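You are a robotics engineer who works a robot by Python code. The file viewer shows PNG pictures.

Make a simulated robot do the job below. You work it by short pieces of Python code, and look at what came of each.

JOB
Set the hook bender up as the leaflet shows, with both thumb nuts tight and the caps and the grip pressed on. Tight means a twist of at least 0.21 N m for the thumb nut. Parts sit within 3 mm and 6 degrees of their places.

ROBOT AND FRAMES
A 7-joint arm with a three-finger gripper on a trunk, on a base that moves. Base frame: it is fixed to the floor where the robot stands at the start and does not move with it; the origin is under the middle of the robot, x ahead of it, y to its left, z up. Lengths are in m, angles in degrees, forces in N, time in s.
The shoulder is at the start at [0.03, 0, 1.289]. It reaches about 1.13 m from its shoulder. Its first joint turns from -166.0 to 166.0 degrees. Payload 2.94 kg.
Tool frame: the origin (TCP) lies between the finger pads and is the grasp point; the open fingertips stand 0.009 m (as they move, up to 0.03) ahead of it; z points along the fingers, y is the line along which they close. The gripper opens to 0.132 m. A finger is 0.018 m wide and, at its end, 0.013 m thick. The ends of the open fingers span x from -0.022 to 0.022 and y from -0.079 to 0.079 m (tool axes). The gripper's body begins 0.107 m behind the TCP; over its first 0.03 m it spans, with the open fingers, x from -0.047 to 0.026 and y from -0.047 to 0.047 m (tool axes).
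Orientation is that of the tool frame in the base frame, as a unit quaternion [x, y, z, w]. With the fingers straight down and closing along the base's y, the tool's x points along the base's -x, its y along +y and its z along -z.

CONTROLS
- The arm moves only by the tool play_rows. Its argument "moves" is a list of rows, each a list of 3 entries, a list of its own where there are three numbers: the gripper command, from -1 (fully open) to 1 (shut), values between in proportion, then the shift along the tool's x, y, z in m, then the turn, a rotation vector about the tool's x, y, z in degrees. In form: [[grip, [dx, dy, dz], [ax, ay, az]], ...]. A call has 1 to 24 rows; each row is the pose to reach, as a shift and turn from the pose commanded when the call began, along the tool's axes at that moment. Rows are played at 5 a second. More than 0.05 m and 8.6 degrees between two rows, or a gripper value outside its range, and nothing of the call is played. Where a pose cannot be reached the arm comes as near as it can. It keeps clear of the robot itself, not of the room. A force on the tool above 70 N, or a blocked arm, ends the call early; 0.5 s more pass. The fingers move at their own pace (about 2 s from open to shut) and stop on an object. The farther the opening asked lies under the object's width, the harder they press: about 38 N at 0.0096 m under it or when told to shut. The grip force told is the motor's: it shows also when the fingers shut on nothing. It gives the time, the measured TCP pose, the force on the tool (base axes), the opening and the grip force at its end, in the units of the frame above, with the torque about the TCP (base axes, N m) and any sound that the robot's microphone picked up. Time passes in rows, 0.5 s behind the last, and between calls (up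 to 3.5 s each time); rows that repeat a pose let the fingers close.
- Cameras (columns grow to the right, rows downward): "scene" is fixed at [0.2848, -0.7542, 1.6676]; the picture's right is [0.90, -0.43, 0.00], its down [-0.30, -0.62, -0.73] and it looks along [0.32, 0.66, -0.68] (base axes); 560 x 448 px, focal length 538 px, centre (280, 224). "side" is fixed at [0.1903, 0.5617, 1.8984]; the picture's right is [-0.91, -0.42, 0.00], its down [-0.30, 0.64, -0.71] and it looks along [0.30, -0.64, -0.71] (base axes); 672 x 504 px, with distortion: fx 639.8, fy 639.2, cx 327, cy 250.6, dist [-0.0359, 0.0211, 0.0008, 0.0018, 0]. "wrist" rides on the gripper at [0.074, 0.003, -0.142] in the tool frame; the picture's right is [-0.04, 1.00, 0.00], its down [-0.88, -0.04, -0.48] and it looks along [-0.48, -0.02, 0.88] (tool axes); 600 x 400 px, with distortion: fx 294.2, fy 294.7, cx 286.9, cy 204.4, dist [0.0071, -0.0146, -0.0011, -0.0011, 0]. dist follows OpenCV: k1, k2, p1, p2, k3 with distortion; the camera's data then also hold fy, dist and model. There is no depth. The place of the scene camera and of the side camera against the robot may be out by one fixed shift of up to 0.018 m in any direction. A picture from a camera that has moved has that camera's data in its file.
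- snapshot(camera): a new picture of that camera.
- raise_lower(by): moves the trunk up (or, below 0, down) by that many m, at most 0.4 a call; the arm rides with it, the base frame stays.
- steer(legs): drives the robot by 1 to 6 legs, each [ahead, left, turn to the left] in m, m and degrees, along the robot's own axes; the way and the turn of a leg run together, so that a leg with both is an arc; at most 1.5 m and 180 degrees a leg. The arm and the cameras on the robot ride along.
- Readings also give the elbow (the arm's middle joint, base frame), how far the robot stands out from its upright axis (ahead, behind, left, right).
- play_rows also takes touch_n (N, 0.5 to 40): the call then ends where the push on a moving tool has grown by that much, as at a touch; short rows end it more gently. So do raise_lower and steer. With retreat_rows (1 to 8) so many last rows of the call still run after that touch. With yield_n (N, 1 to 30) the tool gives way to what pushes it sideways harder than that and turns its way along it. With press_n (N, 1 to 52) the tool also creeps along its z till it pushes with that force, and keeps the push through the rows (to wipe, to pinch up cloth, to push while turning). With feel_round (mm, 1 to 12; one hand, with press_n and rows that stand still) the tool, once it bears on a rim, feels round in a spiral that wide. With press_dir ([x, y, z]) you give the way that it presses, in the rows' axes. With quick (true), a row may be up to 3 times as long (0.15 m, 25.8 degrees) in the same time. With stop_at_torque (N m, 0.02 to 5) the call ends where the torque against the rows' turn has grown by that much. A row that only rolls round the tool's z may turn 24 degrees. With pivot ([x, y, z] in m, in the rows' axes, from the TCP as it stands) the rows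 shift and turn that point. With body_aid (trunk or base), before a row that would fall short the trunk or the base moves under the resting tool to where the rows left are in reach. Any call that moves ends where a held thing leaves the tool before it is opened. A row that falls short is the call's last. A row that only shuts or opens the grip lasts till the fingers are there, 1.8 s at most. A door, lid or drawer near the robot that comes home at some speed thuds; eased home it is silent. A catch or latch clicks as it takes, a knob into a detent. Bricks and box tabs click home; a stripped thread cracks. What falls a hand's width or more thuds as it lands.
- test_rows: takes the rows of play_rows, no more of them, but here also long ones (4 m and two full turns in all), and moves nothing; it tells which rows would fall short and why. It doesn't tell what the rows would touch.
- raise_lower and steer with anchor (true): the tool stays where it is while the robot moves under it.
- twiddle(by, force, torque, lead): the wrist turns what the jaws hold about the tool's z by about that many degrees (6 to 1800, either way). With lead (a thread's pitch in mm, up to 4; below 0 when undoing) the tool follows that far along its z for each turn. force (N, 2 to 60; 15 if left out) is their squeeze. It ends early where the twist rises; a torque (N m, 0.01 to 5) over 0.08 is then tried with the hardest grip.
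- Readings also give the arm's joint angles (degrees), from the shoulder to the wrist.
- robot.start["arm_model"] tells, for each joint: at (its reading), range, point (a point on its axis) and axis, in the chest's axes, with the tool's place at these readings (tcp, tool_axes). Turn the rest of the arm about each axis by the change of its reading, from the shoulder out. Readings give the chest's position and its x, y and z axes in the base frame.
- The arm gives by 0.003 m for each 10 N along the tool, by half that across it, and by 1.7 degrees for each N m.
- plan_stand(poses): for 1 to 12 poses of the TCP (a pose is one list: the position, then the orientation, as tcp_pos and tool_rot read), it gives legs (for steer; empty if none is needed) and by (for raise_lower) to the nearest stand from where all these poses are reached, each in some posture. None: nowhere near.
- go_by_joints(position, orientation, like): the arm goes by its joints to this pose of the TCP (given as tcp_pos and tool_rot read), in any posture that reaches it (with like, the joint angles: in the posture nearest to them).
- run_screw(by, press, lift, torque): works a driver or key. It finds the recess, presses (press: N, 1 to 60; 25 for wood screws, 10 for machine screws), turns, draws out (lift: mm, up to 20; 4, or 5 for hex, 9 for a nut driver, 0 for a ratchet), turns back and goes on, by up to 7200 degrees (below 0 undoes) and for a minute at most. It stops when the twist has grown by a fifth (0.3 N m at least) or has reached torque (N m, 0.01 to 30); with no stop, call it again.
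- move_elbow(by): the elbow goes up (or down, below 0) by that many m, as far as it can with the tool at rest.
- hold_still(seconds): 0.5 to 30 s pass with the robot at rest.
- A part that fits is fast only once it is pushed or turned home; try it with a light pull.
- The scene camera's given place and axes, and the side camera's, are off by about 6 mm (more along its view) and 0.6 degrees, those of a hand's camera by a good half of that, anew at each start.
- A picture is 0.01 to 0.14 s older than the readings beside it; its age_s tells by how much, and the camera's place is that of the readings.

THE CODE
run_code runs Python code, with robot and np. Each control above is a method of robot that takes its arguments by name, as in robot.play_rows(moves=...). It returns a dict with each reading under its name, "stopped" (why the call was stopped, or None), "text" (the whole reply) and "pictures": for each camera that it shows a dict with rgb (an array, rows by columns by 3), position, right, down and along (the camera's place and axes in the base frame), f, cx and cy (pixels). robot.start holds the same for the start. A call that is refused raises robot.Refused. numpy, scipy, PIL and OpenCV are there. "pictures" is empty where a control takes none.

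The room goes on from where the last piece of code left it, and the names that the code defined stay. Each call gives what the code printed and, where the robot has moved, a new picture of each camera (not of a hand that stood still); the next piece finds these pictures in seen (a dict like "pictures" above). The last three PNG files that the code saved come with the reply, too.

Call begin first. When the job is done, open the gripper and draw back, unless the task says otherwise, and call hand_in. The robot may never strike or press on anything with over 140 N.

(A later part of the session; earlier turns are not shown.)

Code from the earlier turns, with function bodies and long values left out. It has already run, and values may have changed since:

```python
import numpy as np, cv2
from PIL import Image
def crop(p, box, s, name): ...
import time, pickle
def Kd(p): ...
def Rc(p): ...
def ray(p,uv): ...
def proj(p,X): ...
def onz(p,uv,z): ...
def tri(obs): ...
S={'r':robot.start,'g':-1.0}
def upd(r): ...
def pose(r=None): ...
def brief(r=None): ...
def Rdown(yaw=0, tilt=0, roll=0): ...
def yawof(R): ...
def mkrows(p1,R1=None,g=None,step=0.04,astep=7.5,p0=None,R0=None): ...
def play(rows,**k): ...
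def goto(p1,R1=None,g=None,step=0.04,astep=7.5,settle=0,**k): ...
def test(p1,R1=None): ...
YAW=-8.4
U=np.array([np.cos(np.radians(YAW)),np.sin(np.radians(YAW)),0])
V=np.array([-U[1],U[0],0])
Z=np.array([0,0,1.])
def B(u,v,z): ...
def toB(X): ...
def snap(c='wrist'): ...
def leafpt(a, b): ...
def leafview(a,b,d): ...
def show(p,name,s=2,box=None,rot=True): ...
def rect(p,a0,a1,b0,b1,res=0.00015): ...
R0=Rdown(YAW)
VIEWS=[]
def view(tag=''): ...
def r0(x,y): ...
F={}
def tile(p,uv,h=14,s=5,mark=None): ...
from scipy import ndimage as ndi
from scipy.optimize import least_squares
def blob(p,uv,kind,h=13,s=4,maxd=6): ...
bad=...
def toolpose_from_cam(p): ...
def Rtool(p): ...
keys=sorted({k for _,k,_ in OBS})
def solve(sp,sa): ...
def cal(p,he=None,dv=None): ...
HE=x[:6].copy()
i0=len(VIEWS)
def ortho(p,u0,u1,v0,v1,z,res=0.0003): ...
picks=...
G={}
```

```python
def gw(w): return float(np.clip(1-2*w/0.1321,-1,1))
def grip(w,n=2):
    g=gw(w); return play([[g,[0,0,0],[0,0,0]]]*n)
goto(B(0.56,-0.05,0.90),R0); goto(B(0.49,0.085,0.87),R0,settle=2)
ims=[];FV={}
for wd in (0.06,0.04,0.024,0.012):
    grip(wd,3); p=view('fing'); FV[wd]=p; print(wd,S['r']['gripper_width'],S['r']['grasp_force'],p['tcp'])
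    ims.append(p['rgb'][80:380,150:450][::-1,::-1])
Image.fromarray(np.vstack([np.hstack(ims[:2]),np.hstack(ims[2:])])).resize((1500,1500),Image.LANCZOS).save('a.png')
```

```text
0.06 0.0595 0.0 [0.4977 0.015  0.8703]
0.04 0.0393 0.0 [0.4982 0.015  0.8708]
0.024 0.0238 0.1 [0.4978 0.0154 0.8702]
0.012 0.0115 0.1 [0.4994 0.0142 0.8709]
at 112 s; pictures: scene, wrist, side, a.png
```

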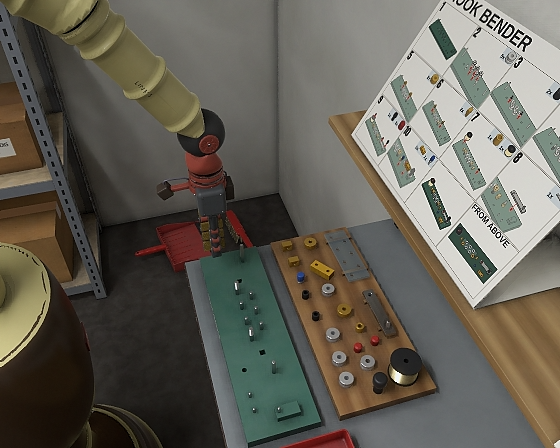

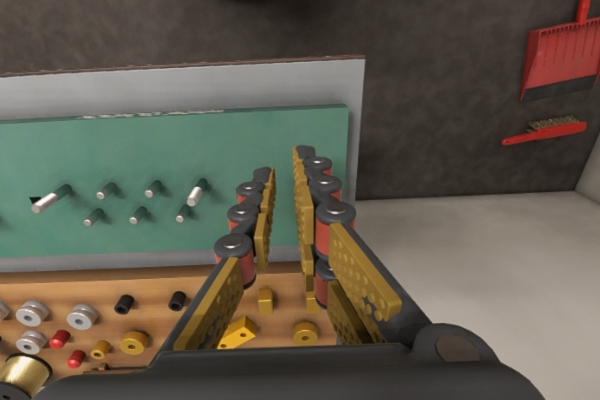

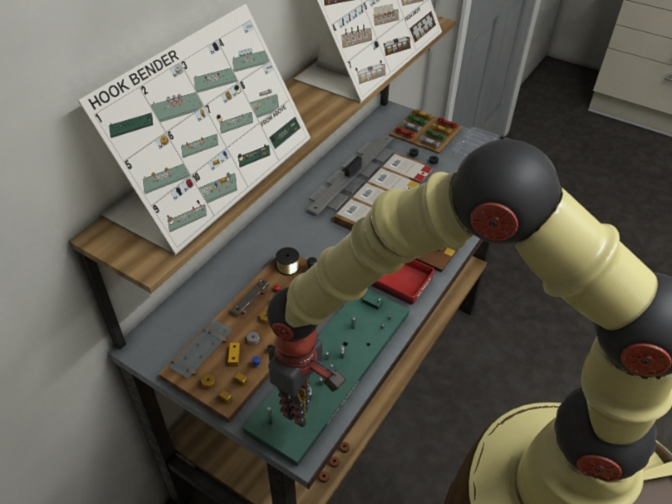

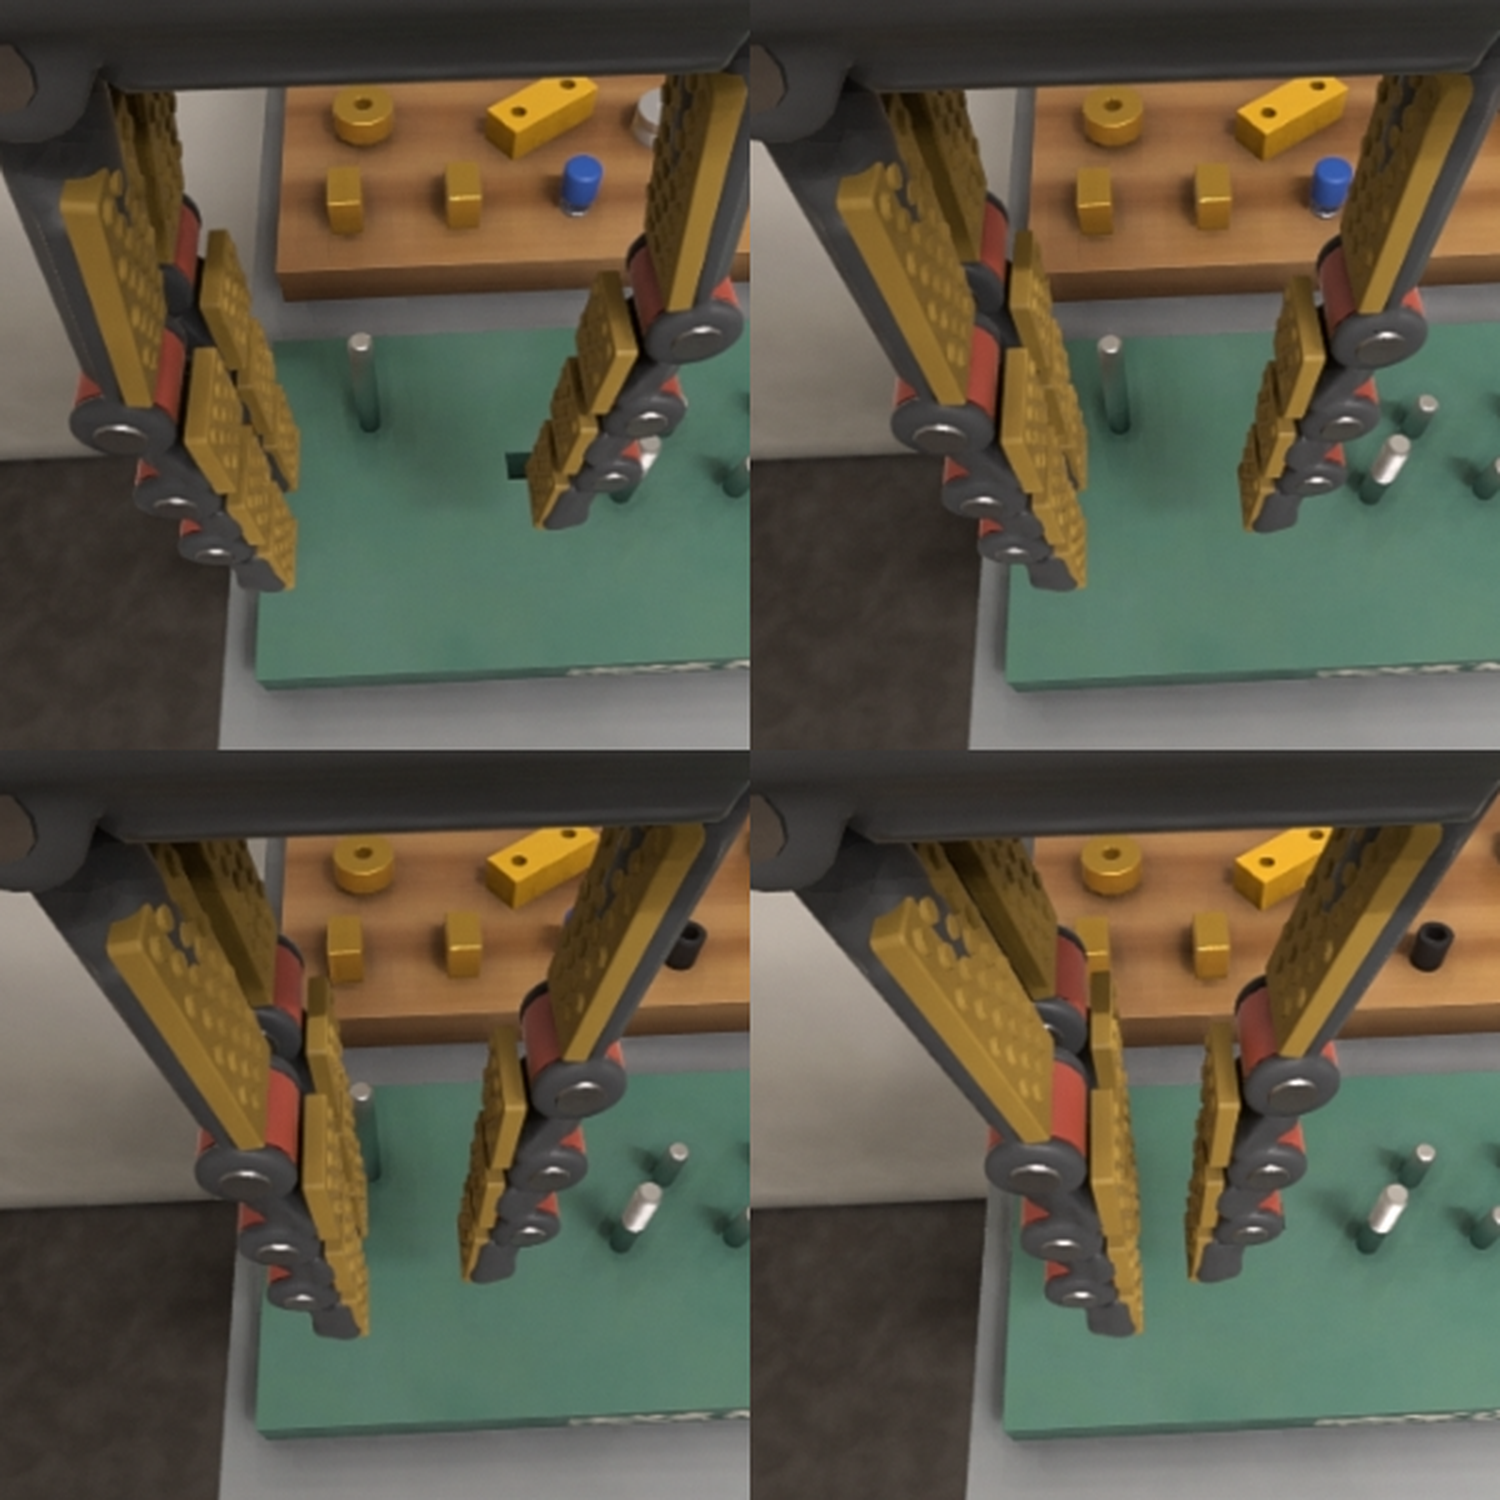

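```python
def rel(d,n=1,g=None,hold=0,rot=None,**k):
    # d: shift in base axes ; rot: rotvec in base axes (deg)
    p,R=pose(); g=S['g'] if g is None else g
    dt=R.inv().apply(np.array(d,float)); a=np.zeros(3) if rot is None else R.inv().apply(np.array(rot,float))
    rows=[[g,(dt*(i+1)/n).tolist(),(a*(i+1)/n).tolist()] for i in range(n)]
    return play(rows+[rows[-1]]*hold,**k)
def still(n=3):
    return play([[S['g'],[0,0,0],[0,0,0]]]*n)
grip(0.024,3)
goto(B(0.49,0.085,0.825),R0,settle=2); brief()
r=rel([0,0,-0.03],24,touch_n=3); print(r['text'])
r=still(4); print(r['tcp_pos'],r['mean force'])
p=view('touch'); print(cal(p)['T'])
for i in range(3):
    r=rel([0,0,0.0005],1,hold=3); p=view('touch'); print(r['tcp_pos'],r.get('mean force'),cal(p)['T'])
```

```text
t=114.6 p [0.4941 0.011  0.8263] z [ 0.002  0.002 -1.   ] yaw -8.1 F [0.6, -0.2, -0.3] T [0.0, 0.0, 0.0] w 0.0236 0.0 stop None
clock: 118.2
tcp_pos: [0.4941, 0.0108, 0.8092]
tool_rot: [0.071, 0.998, 0.001, 0.001]
wrist_force: [0.6, -0.2, 0.7]
wrist_torque: [-0.01, -0.02, 0.0]
gripper_width: 0.0236
grasp_force: 0.0
joint angles: [-1.1, 9.8, 44.2, 100.3, 0.4, 25.6, 8.9]
elbow: [0.2747, 0.0051, 1.4335]
joints allow a turn about the tool's z of: [160.0, -180.0]
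trunk travel left (down, up): [-0.179, 0.361]
robot x, y, heading: [0.003, 0.003, 0.1]
stands out: [0.546, 0.27, 0.274, 0.27]
chest position: [0.0048, 0.0014, 1.1151]
chest axes: [[1.0, 0.0, -0.0041], [0.0, 1.0, -0.001], [0.0041, 0.001, 1.0]]
stopped in row 15: the force on the tool changed by as much as was asked; the commanded pose now lies on the row's line, as far along as the tool got
[0.4943, 0.0108, 0.8092] [-0.12, 0.03, 0.47]
[0.4937 0.0109 0.8093]
[0.4938, 0.0111, 0.8097] [0.01, 0.29, -0.06] [0.4933 0.0113 0.8098]
[0.4938, 0.0111, 0.8097] [0.13, -0.29, -0.04] [0.4933 0.0113 0.8098]
[0.4948, 0.0101, 0.8109] [-0.49, -0.11, 0.06] [0.4945 0.0111 0.8108]
at 122 s; pictures: scene, wrist, side
```

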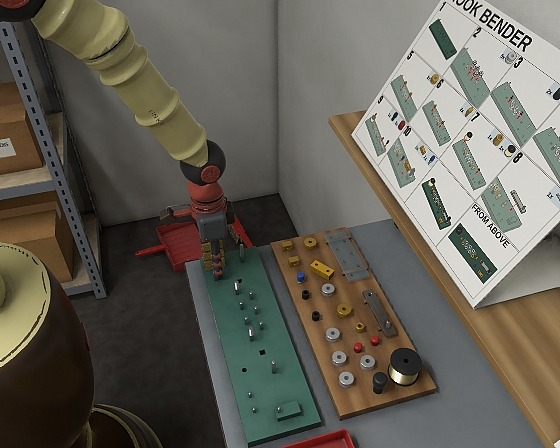

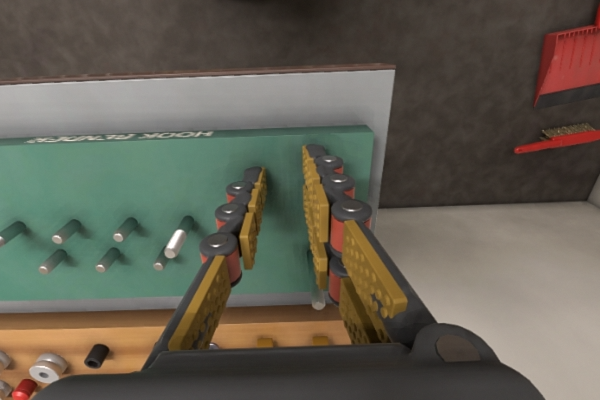

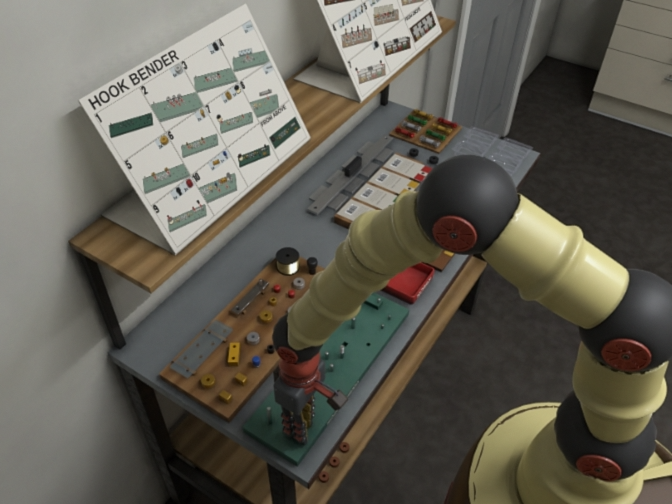

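```python
TIP=0.0285
rel([0,0,0.06],3)
def fimg(p):
    if '_f' not in p: p['_f']=p['rgb'].astype(np.float32)
    return p['_f']
def samp(p,uv):
    uv=np.asarray(uv,np.float64); sh=uv.shape[:-1]; q=uv.reshape(-1,2)
    if '_s' not in p: p['_s']=[ndi.spline_filter(p['rgb'][...,c].astype(float),3) for c in range(3)]
    return np.stack([ndi.map_coordinates(p['_s'][c],[q[:,1],q[:,0]],order=3,prefilter=False,mode='nearest') for c in range(3)],-1).reshape(sh+(3,))
def edge_search(p,uv,nrm,rng=2.5,wvec=None,thr=8):
    # returns offset along nrm of the strongest edge; wvec: signed colour weights (inside->outside)
    s=np.arange(-rng-0.6,rng+0.61,0.2)
    c=samp(p,uv[:,None,:]+s[None,:,None]*nrm[:,None,:])
    d=(c[:,6:]-c[:,:-6])/1.2; s=s[3:-3]
    g=np.linalg.norm(d,axis=2)/1.732 if wvec is None else d@np.array(wvec,float)
    i=np.argmax(g,1); ok=(i>0)&(i<len(s)-1); i=np.clip(i,1,len(s)-2); a=np.arange(len(i))
    y0,y1,y2=g[a,i-1],g[a,i],g[a,i+1]
    off=s[i]+0.2*0.5*(y0-y2)/np.minimum(y0-2*y1+y2,-1e-6)
    ok&=(y1>thr)&(uv[:,0]>4)&(uv[:,0]<p['rgb'].shape[1]-5)&(uv[:,1]>4)&(uv[:,1]<p['rgb'].shape[0]-5)
    return off,ok,y1
def circ(c,r,ang,ax=None):
    if ax is None: e1,e2=U,V
    else: e1,e2=ax
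    return np.array(c)[None]+r*(np.cos(ang)[:,None]*e1+np.sin(ang)[:,None]*e2)
def fit_model(cams,model,x0,rngs=(3,2,1.2),prior=None,ret=False):
    # model(x,cam)-> list of (points(N,3), tangent points(N,3), wvec)
    x=np.array(x0,float)
    for rng in rngs:
        data=[]
        for ci,c in enumerate(cams):
            for mi,(Pp,Pt,wv) in enumerate(model(x,c)):
                uv=proj(c,Pp); t=proj(c,Pt)-uv; t/=np.linalg.norm(t,axis=1)[:,None]; n=np.c_[-t[:,1],t[:,0]]
                off,ok,st=edge_search(c,uv,n,rng,wv)
                data.append((ci,mi,ok,uv+off[:,None]*n,n))
        def res(xx):
            ms=[model(xx,c) for c in cams]
            r=[((proj(cams[ci],ms[ci][mi][0])-e)*n).sum(1)[ok]/0.25 for ci,mi,ok,e,n in data]
            if prior is not None: r.append((xx-np.array(x0))/np.array(prior))
            return np.concatenate(r)
        s=least_squares(res,x,loss='cauchy',x_scale=1e-3,diff_step=None,max_nfev=30); x=s.x
    r=res(x)*0.25; info=(len(r),round(float(np.median(abs(r))),2))
    return (x,info,data) if ret else (x,info)
def cmodel(c,r,ang,wv=None,ax=None):
    # normal points outward in the picture for a camera above
    return (circ(c,r,ang,ax),circ(c,r,ang+0.01,ax),wv)
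ANG=np.linspace(0,2*np.pi,36,endpoint=False)
def overlay(c,pts_list,center,h=30,s=8,edges=None):
    uv0=proj(c,center)[0]; t=tile(c,uv0,h,s).copy()
    for pts in pts_list:
        for m in proj(c,pts): cv2.circle(t,tuple(np.round((m-uv0+h)*s*16).astype(int).tolist()),18,(255,0,255),-1,cv2.LINE_AA,4)
    return t
c=cal(VIEWS[16]); a=proj(c,circ(G['r2'],0.01,np.array([0,0.01]))); t=a[1]-a[0]; print('outward?',np.array([-t[1],t[0]])@(a[0]-proj(c,G['r2'])[0]))
ts=[]
for k,r0_,r1_,ids in [('r1',0.012,0.0035,[15,16,17,23]),('r2',0.012,0.0035,[15,16,17,23]),('r3',0.012,0.0035,[15,16,17,23]),('sp1',0.006,0.0035,[15,16,18,22]),('n1',0.013,0.0035,[15,17,18,22])]:
    cams=[cal(VIEWS[i]) for i in ids]
    m=lambda x,c:[cmodel(x[:3],x[3],ANG),cmodel(x[:3],x[4],ANG[::2])]
    x,info=fit_model(cams,m,np.r_[G[k],r0_,r1_]); print(k,toB(x[:3]),x[3:]*2000,info)
    ts.append(np.hstack([overlay(c,[q[0] for q in m(x,c)],x[:3],h=28,s=6) for c in cams]))
Image.fromarray(np.vstack(ts)).save('a.png')
```

```text
outward? 1.4175058901579953
r1 [ 0.6571 -0.2432  0.7944] [25.7181  8.4643] (205, 0.38)
r2 [ 0.6608 -0.1987  0.7939] [25.8171  8.4043] (209, 0.36)
r3 [ 0.6686 -0.1451  0.7934] [25.8483  8.6861] (211, 0.37)
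sp1 [ 0.6516 -0.0935  0.7984] [12.1086  9.0616] (135, 0.37)
n1 [ 0.7091 -0.0984  0.7974] [27.2691  8.258 ] (180, 0.18)
at 123 s; pictures: scene, wrist, side, a.png
```

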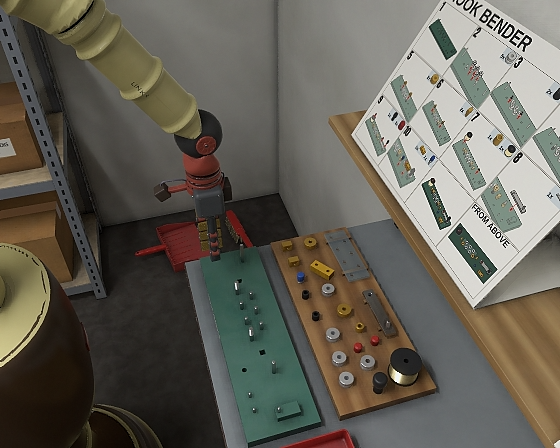

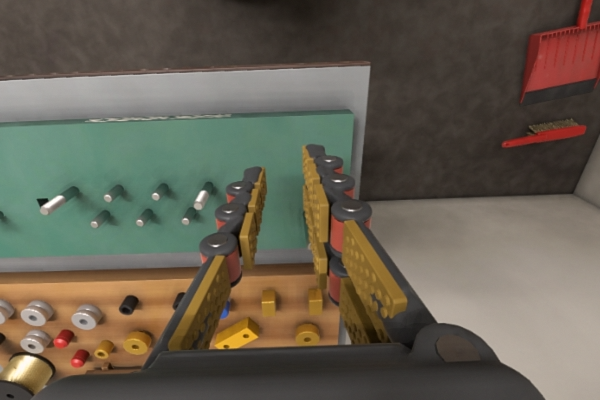

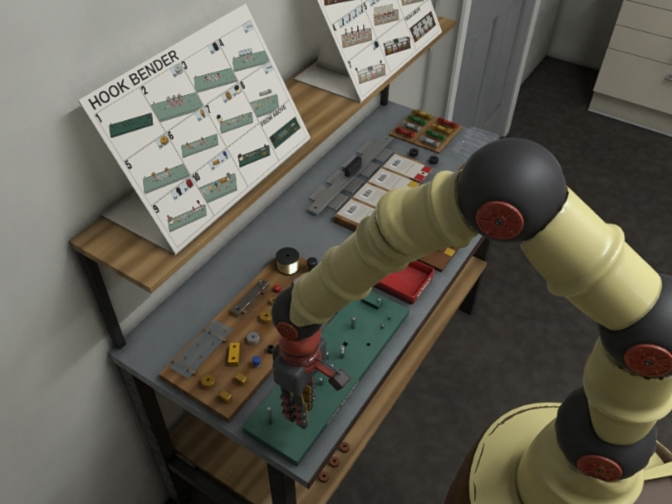

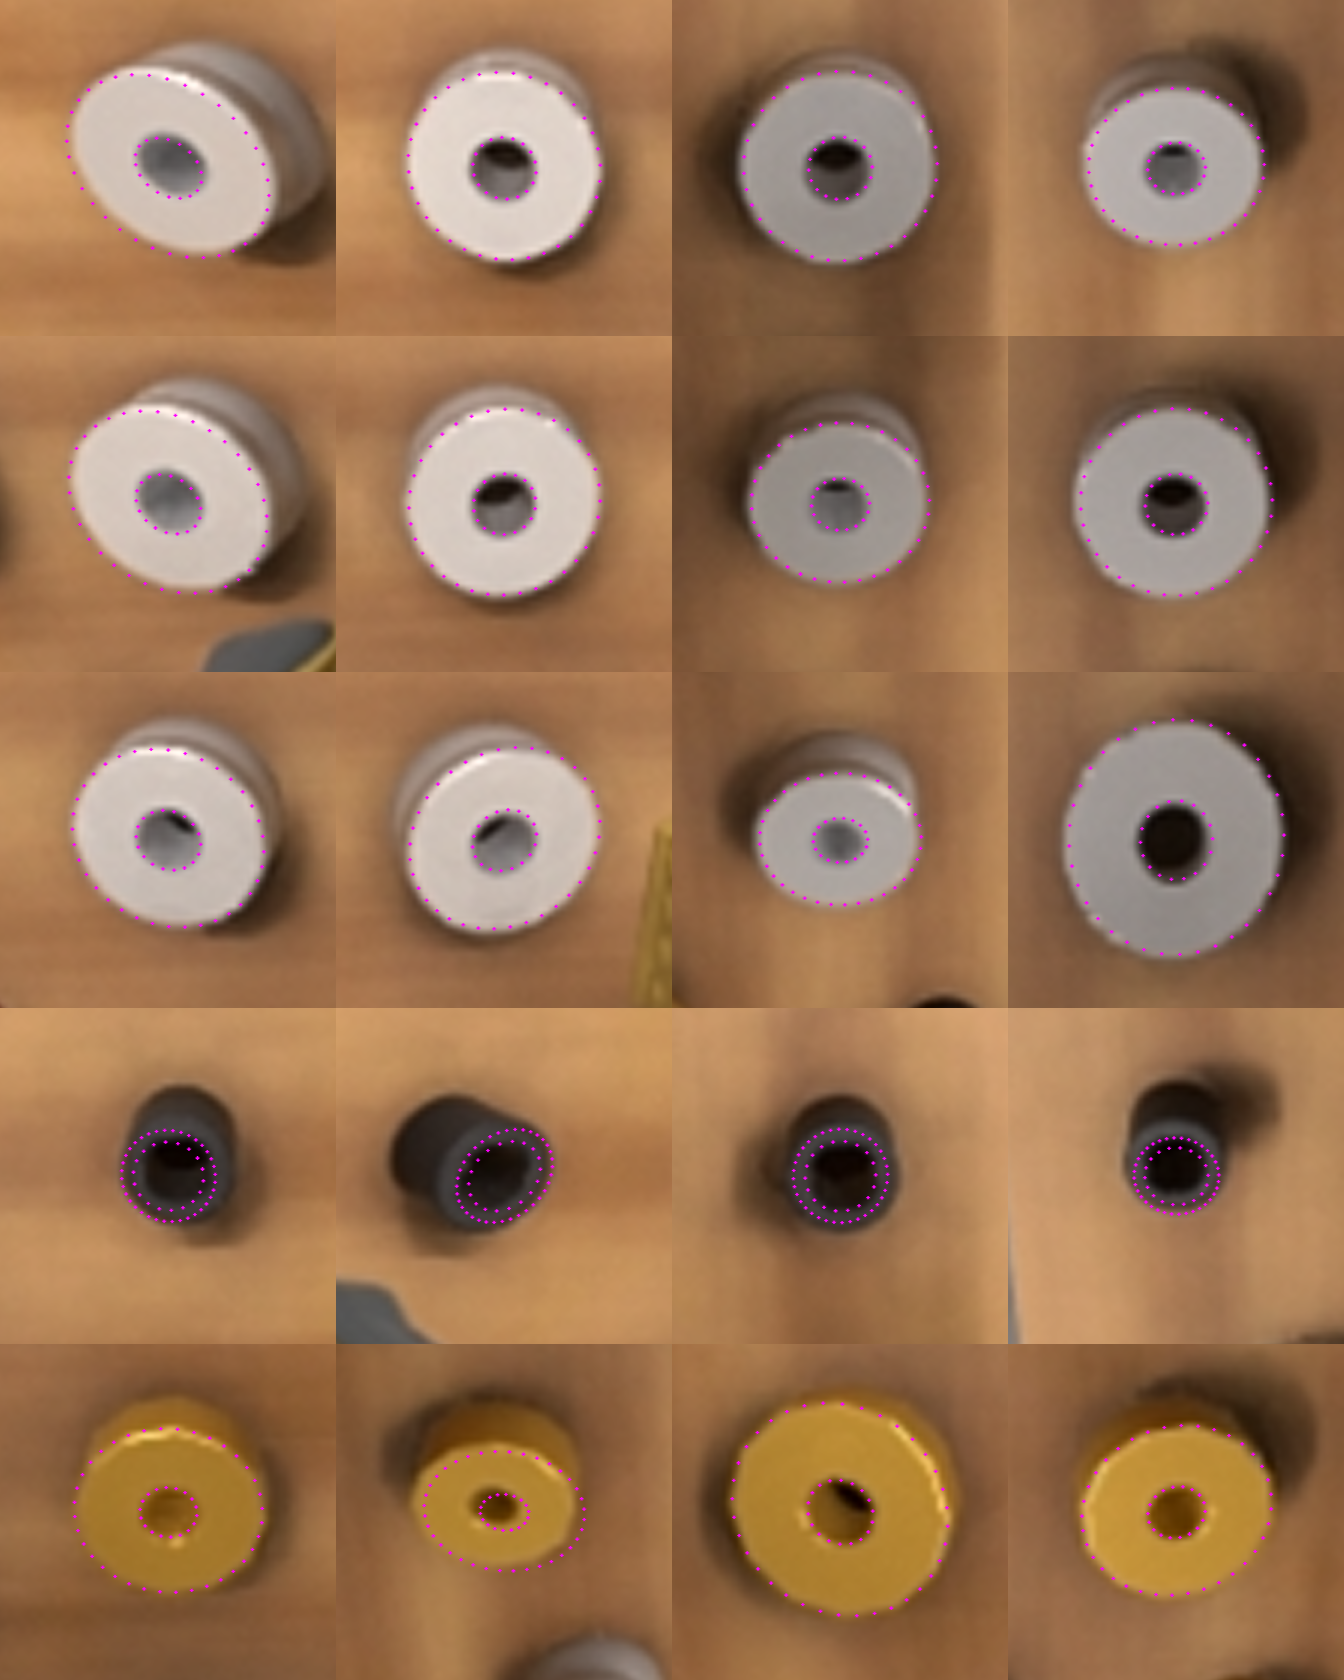

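```python
xb=x=solve(0.0004,0.07); dvb=xb[6+3*len(keys):].reshape(-1,6)
RC=[cal(VIEWS[i],HE,dvb[i]) for i in range(14)]
def farang(c,X,half=70,n=15):
    d=X-c['position']; a0=np.arctan2(d@V,d@U); return a0+np.radians(np.linspace(-half,half,n))
def sil(c,X,r,z0,z1,n=6,wv=None,ax=Z):
    # the two side lines of an upright cylinder; normals outward
    d=X-c['position']; d=d-ax*(d@ax); D=np.linalg.norm(d); d/=D; s=np.cross(ax,d); out=[]
    for sg in (1,-1):
        q=X+sg*s*r*np.sqrt(1-(r/D)**2)-d*r*r/D
        Pp=q[None]+np.linspace(z0,z1,n)[:,None]*ax
        out.append((Pp,Pp-sg*ax*1e-4,wv))
    return out
ts=[]
for k,X0,ids in [('stL',B(0.5165,0.0142,0.819),[0,2,7,9,10,13]),('stR',B(0.516,-0.1054,0.819),[0,1,4,5,8,12]),('spool',B(0.550,0.102,0.831),[0,1,5,11,12,13]),('piv',F['piv'],[0,1,3,4,8,13]),('b2',F['b2'],[0,1,5,7,8,13]),('y1',F['y1'],[0,1,3,6,8,13])]:
    cams=[RC[i] for i in ids]
    m=lambda x,c:[cmodel(x[:3],x[3],ANG[::2],wv=[-1,0,0])]
    x,info=fit_model(cams,m,np.r_[X0,0.0035],rngs=(3,2,1.5,1.2)); print(k,toB(x[:3]),x[3:]*2000,info)
    G[k]=x[:3]
    ts.append(np.hstack([overlay(c,[q[0] for q in m(x,c)],x[:3]-0.008*Z,h=22,s=6) for c in cams]))
Image.fromarray(np.vstack(ts)).save('a.png')
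```

```text
avg rms px 0.11672914055220572 med 0.06854771659774883 he [ 1.6795  0.5343 -5.1384] [0.1674 0.4132 0.2182]
stL [0.517  0.0144 0.82  ] [6.0024] (104, 0.14)
stR [ 0.5164 -0.1052  0.8199] [5.9887] (103, 0.12)
spool [0.5498 0.1015 0.8324] [6.2988] (94, 0.25)
piv [ 0.5373 -0.1852  0.8147] [6.2161] (108, 0.14)
b2 [ 0.5414 -0.0456  0.8007] [6.1016] (106, 0.16)
y1 [ 0.4832 -0.2199  0.7925] [3.947] (108, 0.09)
at 123 s; pictures: a.png
```

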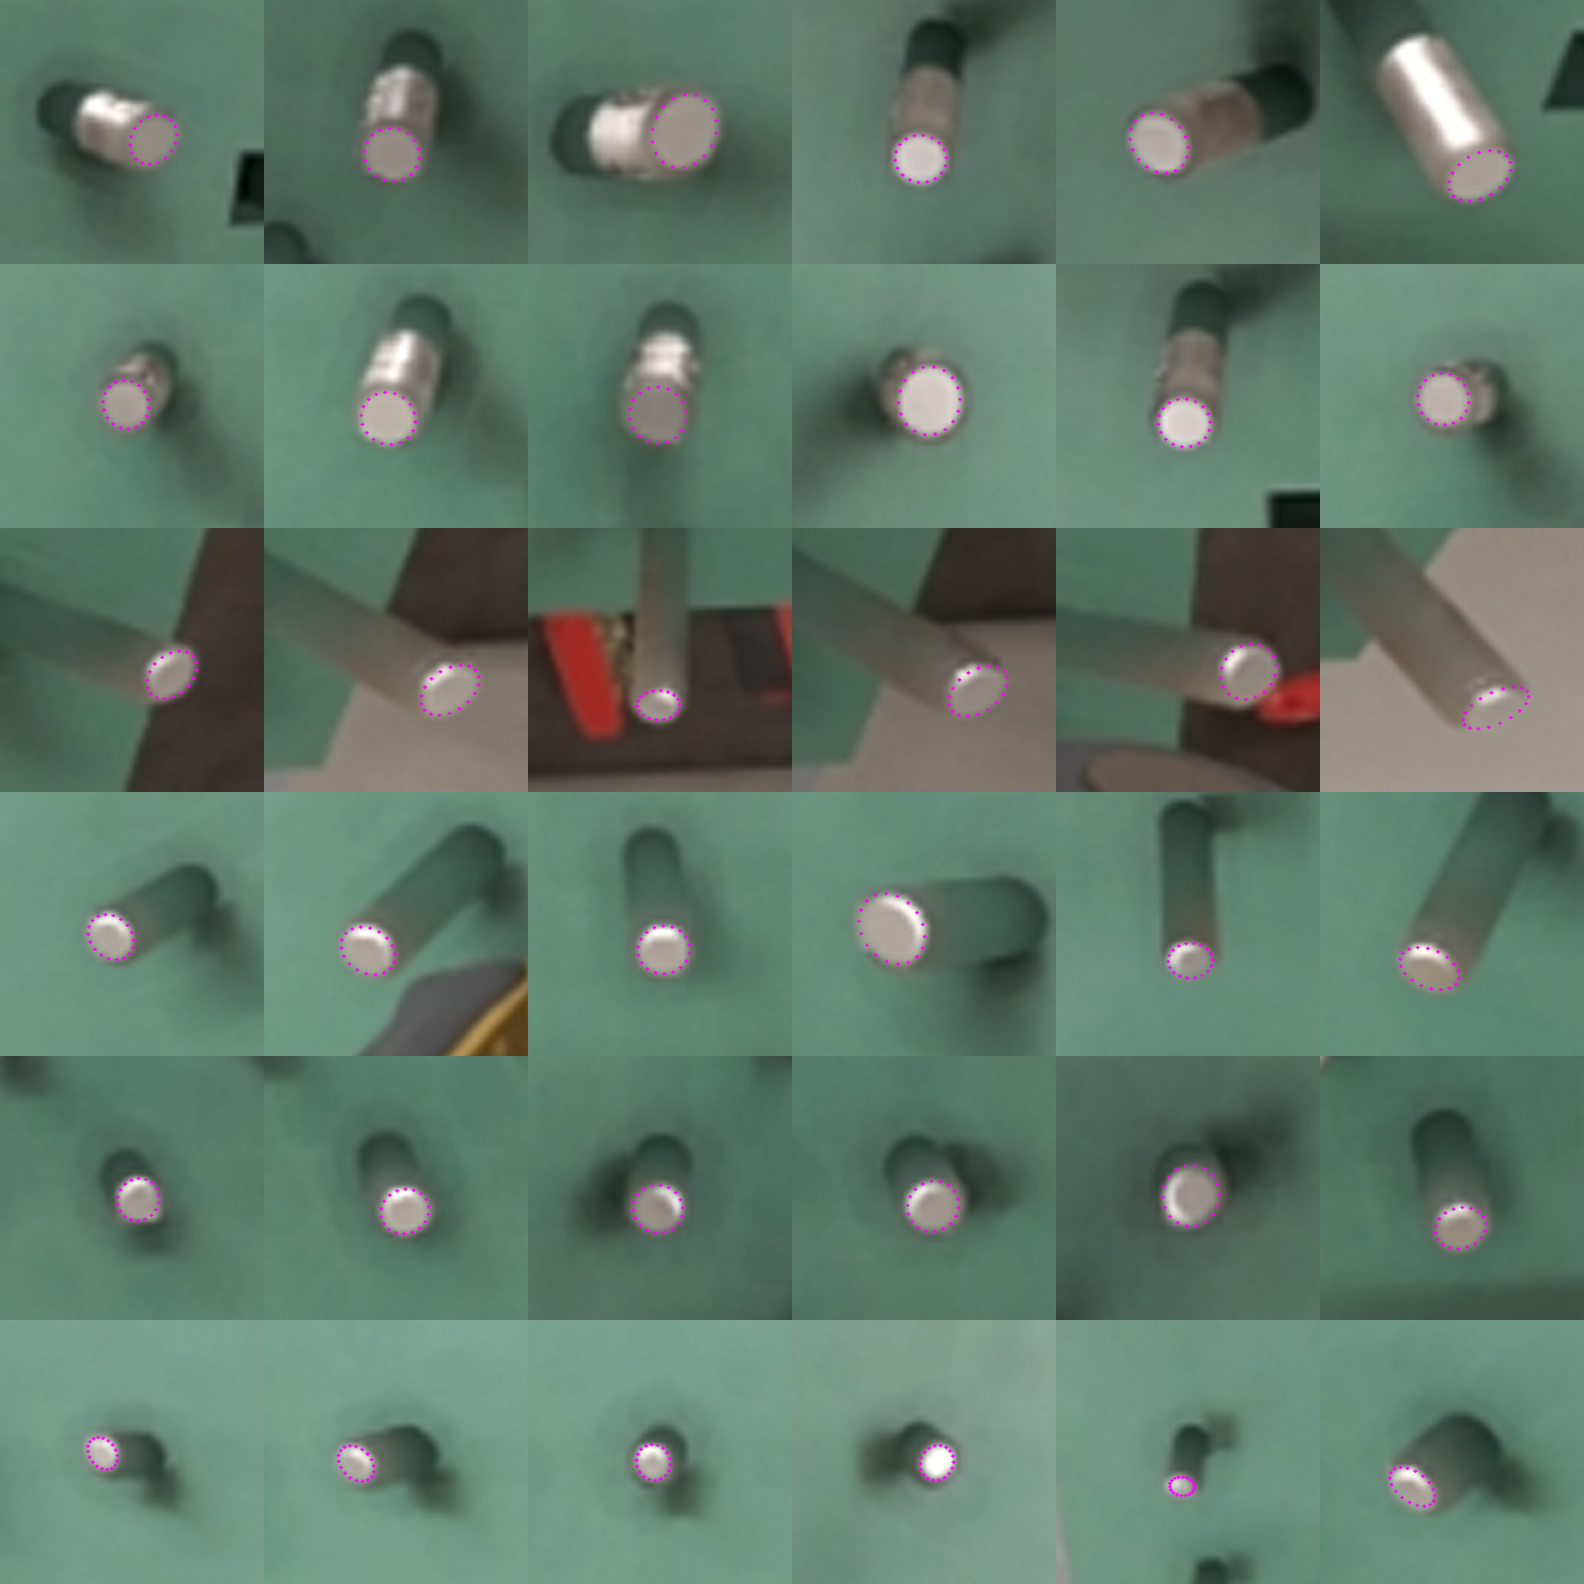

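```python
def seg(a,b,n,wv=None,m=0.12):
    a=np.array(a);b=np.array(b); t=np.linspace(m,1-m,n)[:,None]; Pp=a+(b-a)*t
    return (Pp,Pp+(b-a)/np.linalg.norm(b-a)*1e-4,wv)
def rectm(c,hu,hv,ang,n=4,wv=None):
    e1=np.cos(ang)*U+np.sin(ang)*V; e2=np.cross(Z,e1)
    q=[c+e1*hu-e2*hv,c+e1*hu+e2*hv,c-e1*hu+e2*hv,c-e1*hu-e2*hv]
    return [seg(q[i],q[(i+1)%4],n,wv,0.2) for i in range(4)]
LM={}
for k in ['stL','stR','spool','piv','b1','b2','b3','f1','f2','y1','y2','stop']:
    X0=G.get(k,F[k]); r_=0.002 if k in('y1','y2') else 0.0025 if k=='stop' else 0.003
    ids=[i for i in range(14) if (i,k) not in bad and 15<proj(RC[i],X0)[0][0]<585 and 10<proj(RC[i],X0)[0][1]<330]
    if k=='spool': ids=[0,5,9,12]
    if k=='stL': ids=[0,2,7,9,10,13]
    if k=='stR': ids=[0,1,4,5,8,12]
    x,info=fit_model([RC[i] for i in ids],lambda x,c:[cmodel(x[:3],x[3],ANG[::2],wv=[-1,0,0])],np.r_[X0,r_],rngs=(2,1.5,1.2))
    LM[k]=('pin',x[:3],x[3]); print(k,toB(x[:3]),x[3]*2000,info)
for k in ['sqL','sqR','rnd']:
    ids=[i for i in range(14) if (i,k) not in bad and 15<proj(RC[i],F[k])[0][0]<585 and 15<proj(RC[i],F[k])[0][1]<330]
    if k=='rnd': x,info=fit_model([RC[i] for i in ids],lambda x,c:[cmodel(x[:3],x[3],ANG[::2],wv=[0,1,0])],np.r_[F[k],0.0045],rngs=(2,1.5,1.2)); LM[k]=('hole',x[:3],x[3])
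    else: x,info=fit_model([RC[i] for i in ids],lambda x,c:rectm(x[:3],x[3],x[3],-0.005,wv=[0,1,0]),np.r_[F[k],0.005],rngs=(2,1.5,1.2)); LM[k]=('sq',x[:3],x[3])
    print(k,toB(x[:3]),x[3]*2000,info)
c=RC[0]
cs=[toB(onz(c,r0(*q),0.781)) for q in [(1321,574),(246,611),(134,993),(1461,936)]]; print(np.array(cs))
def platem(x,c,n=14):
    ce=B(x[0],x[1],x[5]); e1=np.cos(x[4])*U+np.sin(x[4])*V; e2=np.cross(Z,e1); hu,hv=x[2],x[3]
    q=[ce+e1*hu-e2*hv,ce+e1*hu+e2*hv,ce-e1*hu+e2*hv,ce-e1*hu-e2*hv]; out=[]
    for i,nn in enumerate([e1,e2,-e1,-e2]):
        if (c['position']-q[i])@nn<-0.004: out.append(seg(q[i],q[(i+1)%4],n*(2 if i%2==0 else 1),[1,-1,0],0.03))
    return out
cs=np.array(cs)
PL,info=fit_model(RC,platem,np.r_[cs[:,0].mean(),cs[:,1].mean(),(cs[0,0]-cs[3,0])/2,(cs[1,1]-cs[0,1])/2,-0.005,0.781],rngs=(3,2,1.5)); print(PL,info)
```

```text
stL [0.517  0.0144 0.82  ] 6.002425510412533 (104, 0.14)
stR [ 0.5164 -0.1052  0.8199] 5.988741184551124 (103, 0.12)
spool [0.55   0.1016 0.8325] 6.7608080738201215 (66, 0.22)
piv [ 0.5372 -0.1852  0.8147] 6.157226501292149 (144, 0.14)
b1 [ 0.5415 -0.0057  0.801 ] 6.162837546590048 (230, 0.16)
b2 [ 0.5414 -0.0456  0.8008] 6.127096077253029 (250, 0.15)
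b3 [ 0.5411 -0.0855  0.8008] 6.104307822607359 (230, 0.14)
f1 [ 0.5165 -0.0255  0.8008] 6.160298327100942 (241, 0.19)
f2 [ 0.5163 -0.0654  0.8007] 6.079640762035991 (252, 0.19)
y1 [ 0.4832 -0.2199  0.7926] 3.964280431822803 (162, 0.1)
y2 [ 0.483  -0.2499  0.7924] 4.004871973686439 (138, 0.11)
stop [ 0.5219 -0.2691  0.8066] 4.159295696106004 (144, 0.14)
sqL [0.5295 0.0472 0.7812] 10.485932941398163 (144, 0.11)
sqR [ 0.5287 -0.1382  0.7812] 10.440636465865918 (192, 0.08)
rnd [ 0.4865 -0.165   0.7809] 8.976442126007948 (234, 0.09)
[[ 0.5868 -0.2997  0.781 ]
 [ 0.5901  0.1382  0.781 ]
 [ 0.4605  0.1383  0.781 ]
 [ 0.4584 -0.2985  0.781 ]]
Traceback (most recent call last):
  File "code21", line 32, in <module>
    PL,info=fit_model(RC,platem,np.r_[cs[:,0].mean(),cs[:,1].mean(),(cs[0,0]-cs[3,0])/2,(cs[1,1]-cs[0,1])/2,-0.005,0.781],rngs=(3,2,1.5)); print(PL,info)
            ~~~~~~~~~^^^^^^^^^^^^^^^^^^^^^^^^^^^^^^^^^^^^^^^^^^^^^^^^^^^^^^^^^^^^^^^^^^^^^^^^^^^^^^^^^^^^^^^^^^^^^^^^^^^^^^^^^^^^^^^^^^^^
  File "code19", line 41, in fit_model
    s=least_squares(res,x,loss='cauchy',x_scale=1e-3,diff_step=None,max_nfev=30); x=s.x
  File "code19", line 38, in res
    r=[((proj(cams[ci],ms[ci][mi][0])-e)*n).sum(1)[ok]/0.25 for ci,mi,ok,e,n in data]
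         ~~~~~~~~~~~~~~~~~~~~~~~~~~~~^~
ValueError: operands could not be broadcast together with shapes (28,2) (14,2)
at 123 s; pictures: none, as the robot has not moved
```

```python
PL0=np.r_[cs[:,0].mean(),cs[:,1].mean(),(cs[0,0]-cs[3,0])/2,(cs[1,1]-cs[0,1])/2,-0.005,0.781]
def platem(x,c,n=14):
    def corners(x):
        ce=B(x[0],x[1],x[5]); e1=np.cos(x[4])*U+np.sin(x[4])*V; e2=np.cross(Z,e1); hu,hv=x[2],x[3]
        return [ce+e1*hu-e2*hv,ce+e1*hu+e2*hv,ce-e1*hu+e2*hv,ce-e1*hu-e2*hv],[e1,e2,-e1,-e2]
    q,_=corners(x); q0,ns=corners(PL0); out=[]
    for i,nn in enumerate(ns):
        if (c['position']-q0[i])@nn<-0.004: out.append(seg(q[i],q[(i+1)%4],n*(2 if i%2==0 else 1),[1,-1,0],0.03))
    return out
PL,info=fit_model(RC,platem,PL0,rngs=(3,2,1.5)); print(PL,info)
def lm_edges(c,skip=()):
    out=[]
    for k,(kind,X,r) in LM.items():
        if k in skip: continue
        if kind=='pin': out.append((k,)+cmodel(X,r,ANG[::3],[-1,0,0])+('green',))
        elif kind=='hole': out.append((k,)+cmodel(X,r,ANG[::2],[0,1,0])+('green',))
        elif kind=='sq': out+=[(k,)+e+('green',) for e in rectm(X,r,r,-0.005,wv=[0,1,0])]
        elif kind=='bore': out.append((k,)+cmodel(X,r,ANG[::3],[.33,.33,.33])+(None,))
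    out+=[('plate',)+e+('greenin',) for e in platem(PL,c)]
    return out
def isgreen(col): return (col[...,1]>col[...,0]+8)&(col[...,1]>col[...,2]+2)
def localize(p,skip=(),verbose=False):
    dv=np.zeros(6)
    for rng in (3,1.8,1.2):
        c=cal(p,HE,dv); PP=[];EE=[];NN=[];KK=[];WW=[]
        for k,Pp,Pt,wv,chk in lm_edges(c,skip):
            Xc=(Pp-c['position'])@Rc(c); vis=(Xc[:,2]>0.05)&(abs(Xc[:,0]/Xc[:,2])<1.1)&(abs(Xc[:,1]/Xc[:,2])<0.72)
            if not vis.any(): continue
            Pp,Pt=Pp[vis],Pt[vis]
            uv=proj(c,Pp); t=proj(c,Pt)-uv; t/=np.linalg.norm(t,axis=1)[:,None]; n=np.c_[-t[:,1],t[:,0]]
            off,ok,st=edge_search(c,uv,n,rng,wv,thr=8 if k=='plate' else 18); e=uv+off[:,None]*n
            if chk=='green': ok&=isgreen(samp(c,e+2.5*n))
            if chk=='greenin':
                o=samp(c,e+2.5*n); ok&=isgreen(samp(c,e-2.5*n))&(o[:,0]-o[:,2]<25)
            if k!='plate' and ok.sum()<0.45*len(ok): continue
            PP.append(Pp[ok]);EE.append(e[ok]);NN.append(n[ok]);KK+=[k]*int(ok.sum());WW+=[0.5 if k=='plate' else 0.25]*int(ok.sum())
        PP,EE,NN,WW=np.vstack(PP),np.vstack(EE),np.vstack(NN),np.array(WW)
        def res(d):
            r=((proj(cal(p,HE,d),PP)-EE)*NN).sum(1)/WW
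            return np.r_[np.sign(r)*np.sqrt(np.log1p(r*r))*0.7,d[:3]/0.0006,d[3:]/np.radians(0.08)]
        dv=least_squares(res,dv,x_scale=1e-3,max_nfev=20).x
    c=cal(p,HE,dv); r=((proj(c,PP)-EE)*NN).sum(1)
    c['info']=(len(r),round(float(np.median(abs(r))),2),(dv[:3]*1000).round(2).tolist(),np.degrees(dv[3:]).round(2).tolist()); c['used']=sorted(set(KK))
    if verbose: print(c['info'],c['used'])
    return c
t0=time.time()
for i in [1,4,8,11,15,17,21,23,len(VIEWS)-1,len(VIEWS)-5]:
    c=localize(VIEWS[i],verbose=True)
    if i<14: print('   vs bundle',((c['T']-RC[i]['T'])*1000).round(2))
print(time.time()-t0)
```

```text
[ 0.5239 -0.0804  0.0649  0.2197 -0.0048  0.7806] (601, 0.16)
(205, 0.1, [-0.52, -0.61, -0.19], [-0.03, 0.04, 0.01]) ['b1', 'b2', 'b3', 'f1', 'f2', 'piv', 'plate', 'rnd', 'sqL', 'sqR', 'stL', 'stR', 'stop', 'y1', 'y2']
   vs bundle [0.07 0.05 0.07]
(171, 0.11, [0.19, -0.14, 0.45], [-0.03, -0.02, -0.02]) ['b1', 'b2', 'b3', 'f1', 'f2', 'piv', 'plate', 'rnd', 'sqL', 'sqR', 'stL', 'stR']
   vs bundle [0.   0.02 0.23]
(175, 0.11, [0.0, 0.35, 0.39], [-0.03, 0.02, -0.0]) ['b1', 'b2', 'b3', 'f1', 'f2', 'piv', 'plate', 'rnd', 'sqR', 'stR', 'stop', 'y1', 'y2']
   vs bundle [-0.06  0.01  0.14]
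(197, 0.09, [0.24, 0.55, -0.06], [0.04, -0.02, -0.01]) ['b1', 'b2', 'b3', 'f1', 'f2', 'piv', 'plate', 'rnd', 'sqL', 'sqR', 'stR', 'stop', 'y1', 'y2']
   vs bundle [0.05 0.02 0.07]
(30, 0.15, [-0.24, -0.25, -0.26], [-0.02, 0.0, -0.04]) ['plate']
(73, 0.18, [-1.12, 0.37, 0.75], [0.05, 0.04, 0.05]) ['b2', 'b3', 'f2', 'plate', 'stop', 'y1', 'y2']
(111, 0.13, [-0.3, -0.49, 0.45], [0.04, -0.01, 0.02]) ['b1', 'b2', 'b3', 'f1', 'f2', 'plate', 'rnd', 'sqL', 'sqR', 'stR']
(92, 0.12, [-0.32, 0.37, -0.46], [0.01, -0.04, -0.0]) ['piv', 'plate', 'rnd', 'sqR', 'stR', 'y1', 'y2']
(73, 0.16, [-0.17, -0.19, 0.08], [0.06, 0.01, -0.04]) ['b1', 'b2', 'b3', 'f1', 'f2', 'plate', 'stL']
(110, 0.13, [-0.71, 0.18, -0.6], [0.07, 0.01, -0.02]) ['b1', 'b2', 'b3', 'f1', 'f2', 'plate', 'sqL', 'sqR', 'stL', 'stR']
1.0668292045593262
at 123 s; pictures: none, as the robot has not moved
```

```python
def look(skip=(),v=False):
    p=view()
    try: c=localize(p,skip,v)
    except Exception as e:
        c=cal(p); c['info']='none'
    S['c']=c; return c
def rerr(c,R): return np.degrees((R*c['R'].inv()).as_rotvec())
def servo(target,R,tol=0.0004,n=4,held=None,skip=(),ztol=None,verbose=False,**k):
    # brings the TCP (or the tool-frame point held) to target, by the localised pictures
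    h=np.zeros(3) if held is None else held
    for i in range(n+1):
        c=look(skip); a=rerr(c,R); X=c['T']+c['R'].apply(h); e=target-X
        if verbose: print('  servo',(toB(e)*1000).round(2),a.round(2),c['info'])
        if (np.linalg.norm(e[:2])<tol and abs(e[2])<(ztol or 2*tol) and np.abs(a).max()<0.5) or i==n: break
        if np.abs(a).max()<0.25: rel(e,1,hold=2,**k)
        else: rel(target-R.apply(h)-c['T'],1,hold=2,rot=a,**k)
    print('servo end',i,(toB(e)*1000).round(2),a.round(2),c['info'])
    return c
def fit_top(c,X0,rads,free_z=False,rngs=(5,3,1.5,1.2),wvs=None,angs=None):
    wvs=wvs or [None]*len(rads)
    def m(x,cc):
        X=np.r_[x[0],x[1],x[2] if free_z else X0[2]]
        return [cmodel(X,r,ANG if angs is None else angs,wv) for r,wv in zip(rads,wvs)]
    x,info=fit_model([c],m,X0 if free_z else X0[:2],rngs=rngs)
    return np.r_[x[0],x[1],x[2] if free_z else X0[2]],info
def toT(c,X): return c['R'].inv().apply(X-c['T'])
def toW(c,h): return c['T']+c['R'].apply(h)
def save_tiles(ts,name='a.png',ncol=3):
    while len(ts)%ncol and len(ts)>ncol: ts=ts+[np.zeros_like(ts[0])]
    Image.fromarray(np.vstack([np.hstack(ts[i:i+ncol]) for i in range(0,len(ts),ncol)])).save(name)
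RR=[0.0129,0.0042]; RW=[[0,0,-1],[.33,.33,.33]]
for k in ['r1','r2','r3','r4','r5']: G[k][2]=0.794
Rm=Rdown(YAW-90); Rp=Rdown(YAW+90)
goto(B(0.50,0.0,0.89),R0); grip(0.04)
t=G['r3']+Z*(TIP+0.022)
goto(t+Z*0.04,Rm); goto(t,Rm,settle=2)
c=servo(t,Rm,tol=0.0006,verbose=True)
X,info=fit_top(c,G['r3'],RR,wvs=RW); print(toB(X),info,toT(c,X))
save_tiles([overlay(c,[circ(X,r,ANG) for r in RR],X,h=70,s=6)])
```

```text
servo [ 2.22 -0.2  -0.59] [-0.15 -0.02  0.22] (119, 0.14, [0.01, 0.26, -0.07], [0.04, -0.05, 0.06])
  servo [ 0.65 -0.37  0.65] [-0.19 -0.06  0.16] (125, 0.12, [-0.86, 0.8, 0.17], [0.05, -0.03, 0.04])
  servo [-1.75  0.2  -0.65] [-0.21 -0.03  0.2 ] (117, 0.13, [0.2, 0.3, 0.21], [0.04, -0.04, 0.01])
  servo [-0.24 -0.03  0.35] [-0.18 -0.02  0.2 ] (118, 0.13, [-0.5, 0.09, -0.13], [0.05, -0.05, 0.04])
servo end 3 [-0.24 -0.03  0.35] [-0.18 -0.02  0.2 ] (118, 0.13, [-0.5, 0.09, -0.13], [0.05, -0.05, 0.04])
[ 0.6677 -0.1452  0.794 ] (71, 0.22) [-0.0003 -0.0011  0.0502]
at 134 s; pictures: scene, wrist, side, a.png
```

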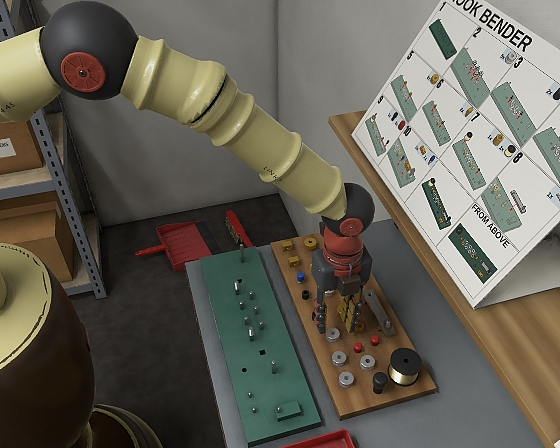

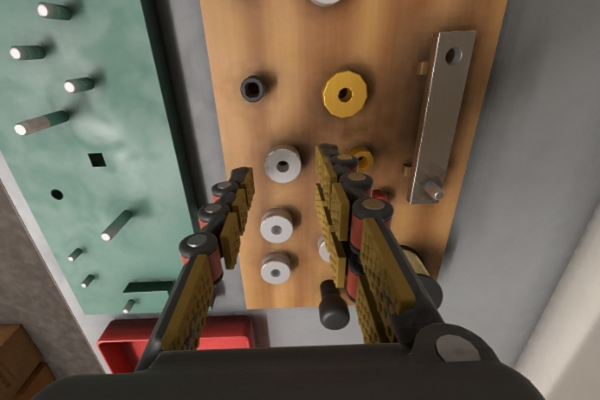

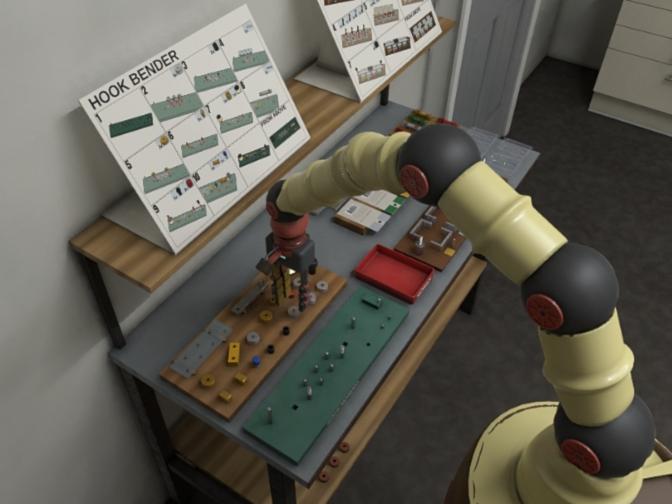

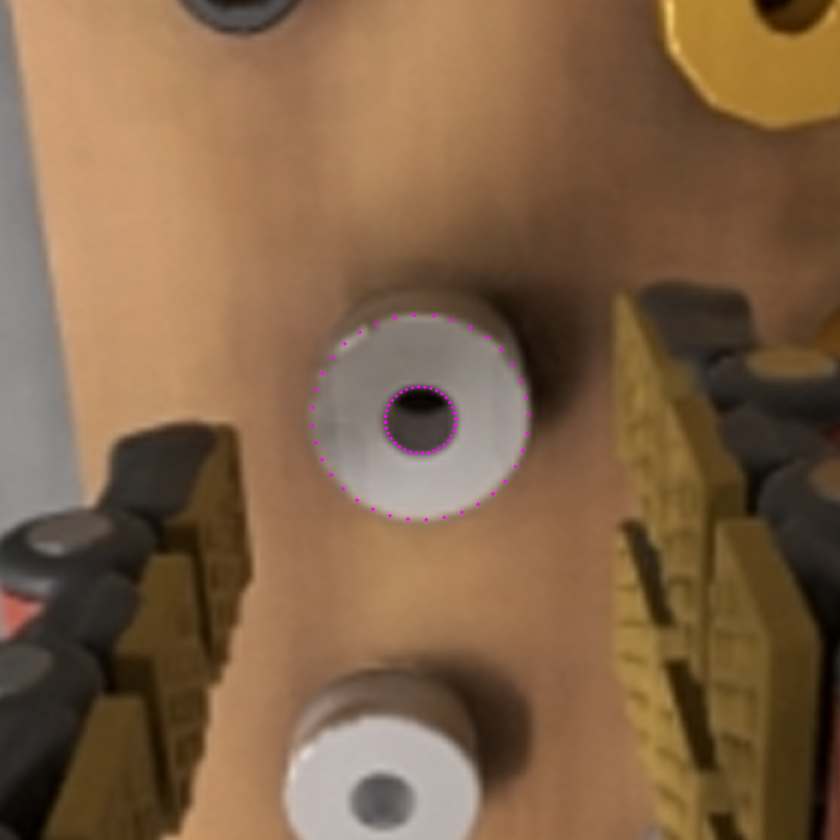

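```python
G['r3']=X
def down_to(t,R=None,touch=4,step=0.004,hold=2):
    c=S['c']; d=t-c['T']; n=int(min(22,max(1,np.ceil(np.linalg.norm(d)/step))))
    r=rel(d,n,hold=hold,touch_n=touch)
    if 'stopped in row' in r['text'] or r['stopped']: print('TOUCH/STOP',r['stopped'],r['text'].split('\n')[-1])
    return r
t=np.r_[X[:2],0.783+TIP]
down_to(t); c=look(); X1,info=fit_top(c,X,RR,wvs=RW); print(toB(X1),info,toT(c,X1),c['info'],toB(c['T']))
ts=[overlay(c,[circ(X1,r,ANG) for r in RR],X1,h=50,s=5)]
grip(0.021,4); brief()
c=look(); X2,info=fit_top(c,X1,RR,wvs=RW); h=toT(c,X2); print(toB(X2),info,h,c['info'])
ts.append(overlay(c,[circ(X2,r,ANG) for r in RR],X2,h=50,s=5))
rel([0,0,0.05],5,hold=2); brief()
c=look(); X3,info=fit_top(c,toW(c,h),RR,wvs=RW); print(info,toT(c,X3),c['info'])
X4,info=fit_top(c,X3,RR,wvs=RW,free_z=True); print(info,toT(c,X4))
ts.append(overlay(c,[circ(X3,r,ANG) for r in RR],X3,h=50,s=5)); save_tiles(ts)
```

```text
[ 0.6674 -0.1452  0.794 ] (72, 0.21) [-0.0005  0.0005  0.0164] (86, 0.12, [-0.46, 0.64, -0.29], [0.11, -0.05, 0.03]) [ 0.6669 -0.1447  0.8104]
t=137.6 p [ 0.6407 -0.2413  0.8115] z [-0.001  0.004 -1.   ] yaw -98.6 F [0.2, 0.0, 0.6] T [0.0, 0.02, 0.04] w 0.0249 13.0 stop None
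[ 0.6681 -0.1459  0.794 ] (68, 0.25) [-0.0014  0.0003  0.017 ] (87, 0.11, [-0.76, 0.29, -0.35], [0.1, -0.06, 0.05])
t=139.2 p [ 0.6406 -0.2415  0.8615] z [-0.001  0.004 -1.   ] yaw -98.6 F [-0.4, -0.2, 0.2] T [0.02, 0.04, 0.0] w 0.0249 13.2 stop None
(59, 0.31) [-0.0016  0.0002  0.017 ] (139, 0.14, [-0.5, 0.37, 0.04], [0.04, -0.02, 0.04])
(56, 0.22) [-0.0028  0.0002  0.0194]
at 139 s; pictures: scene, wrist, side, a.png
```

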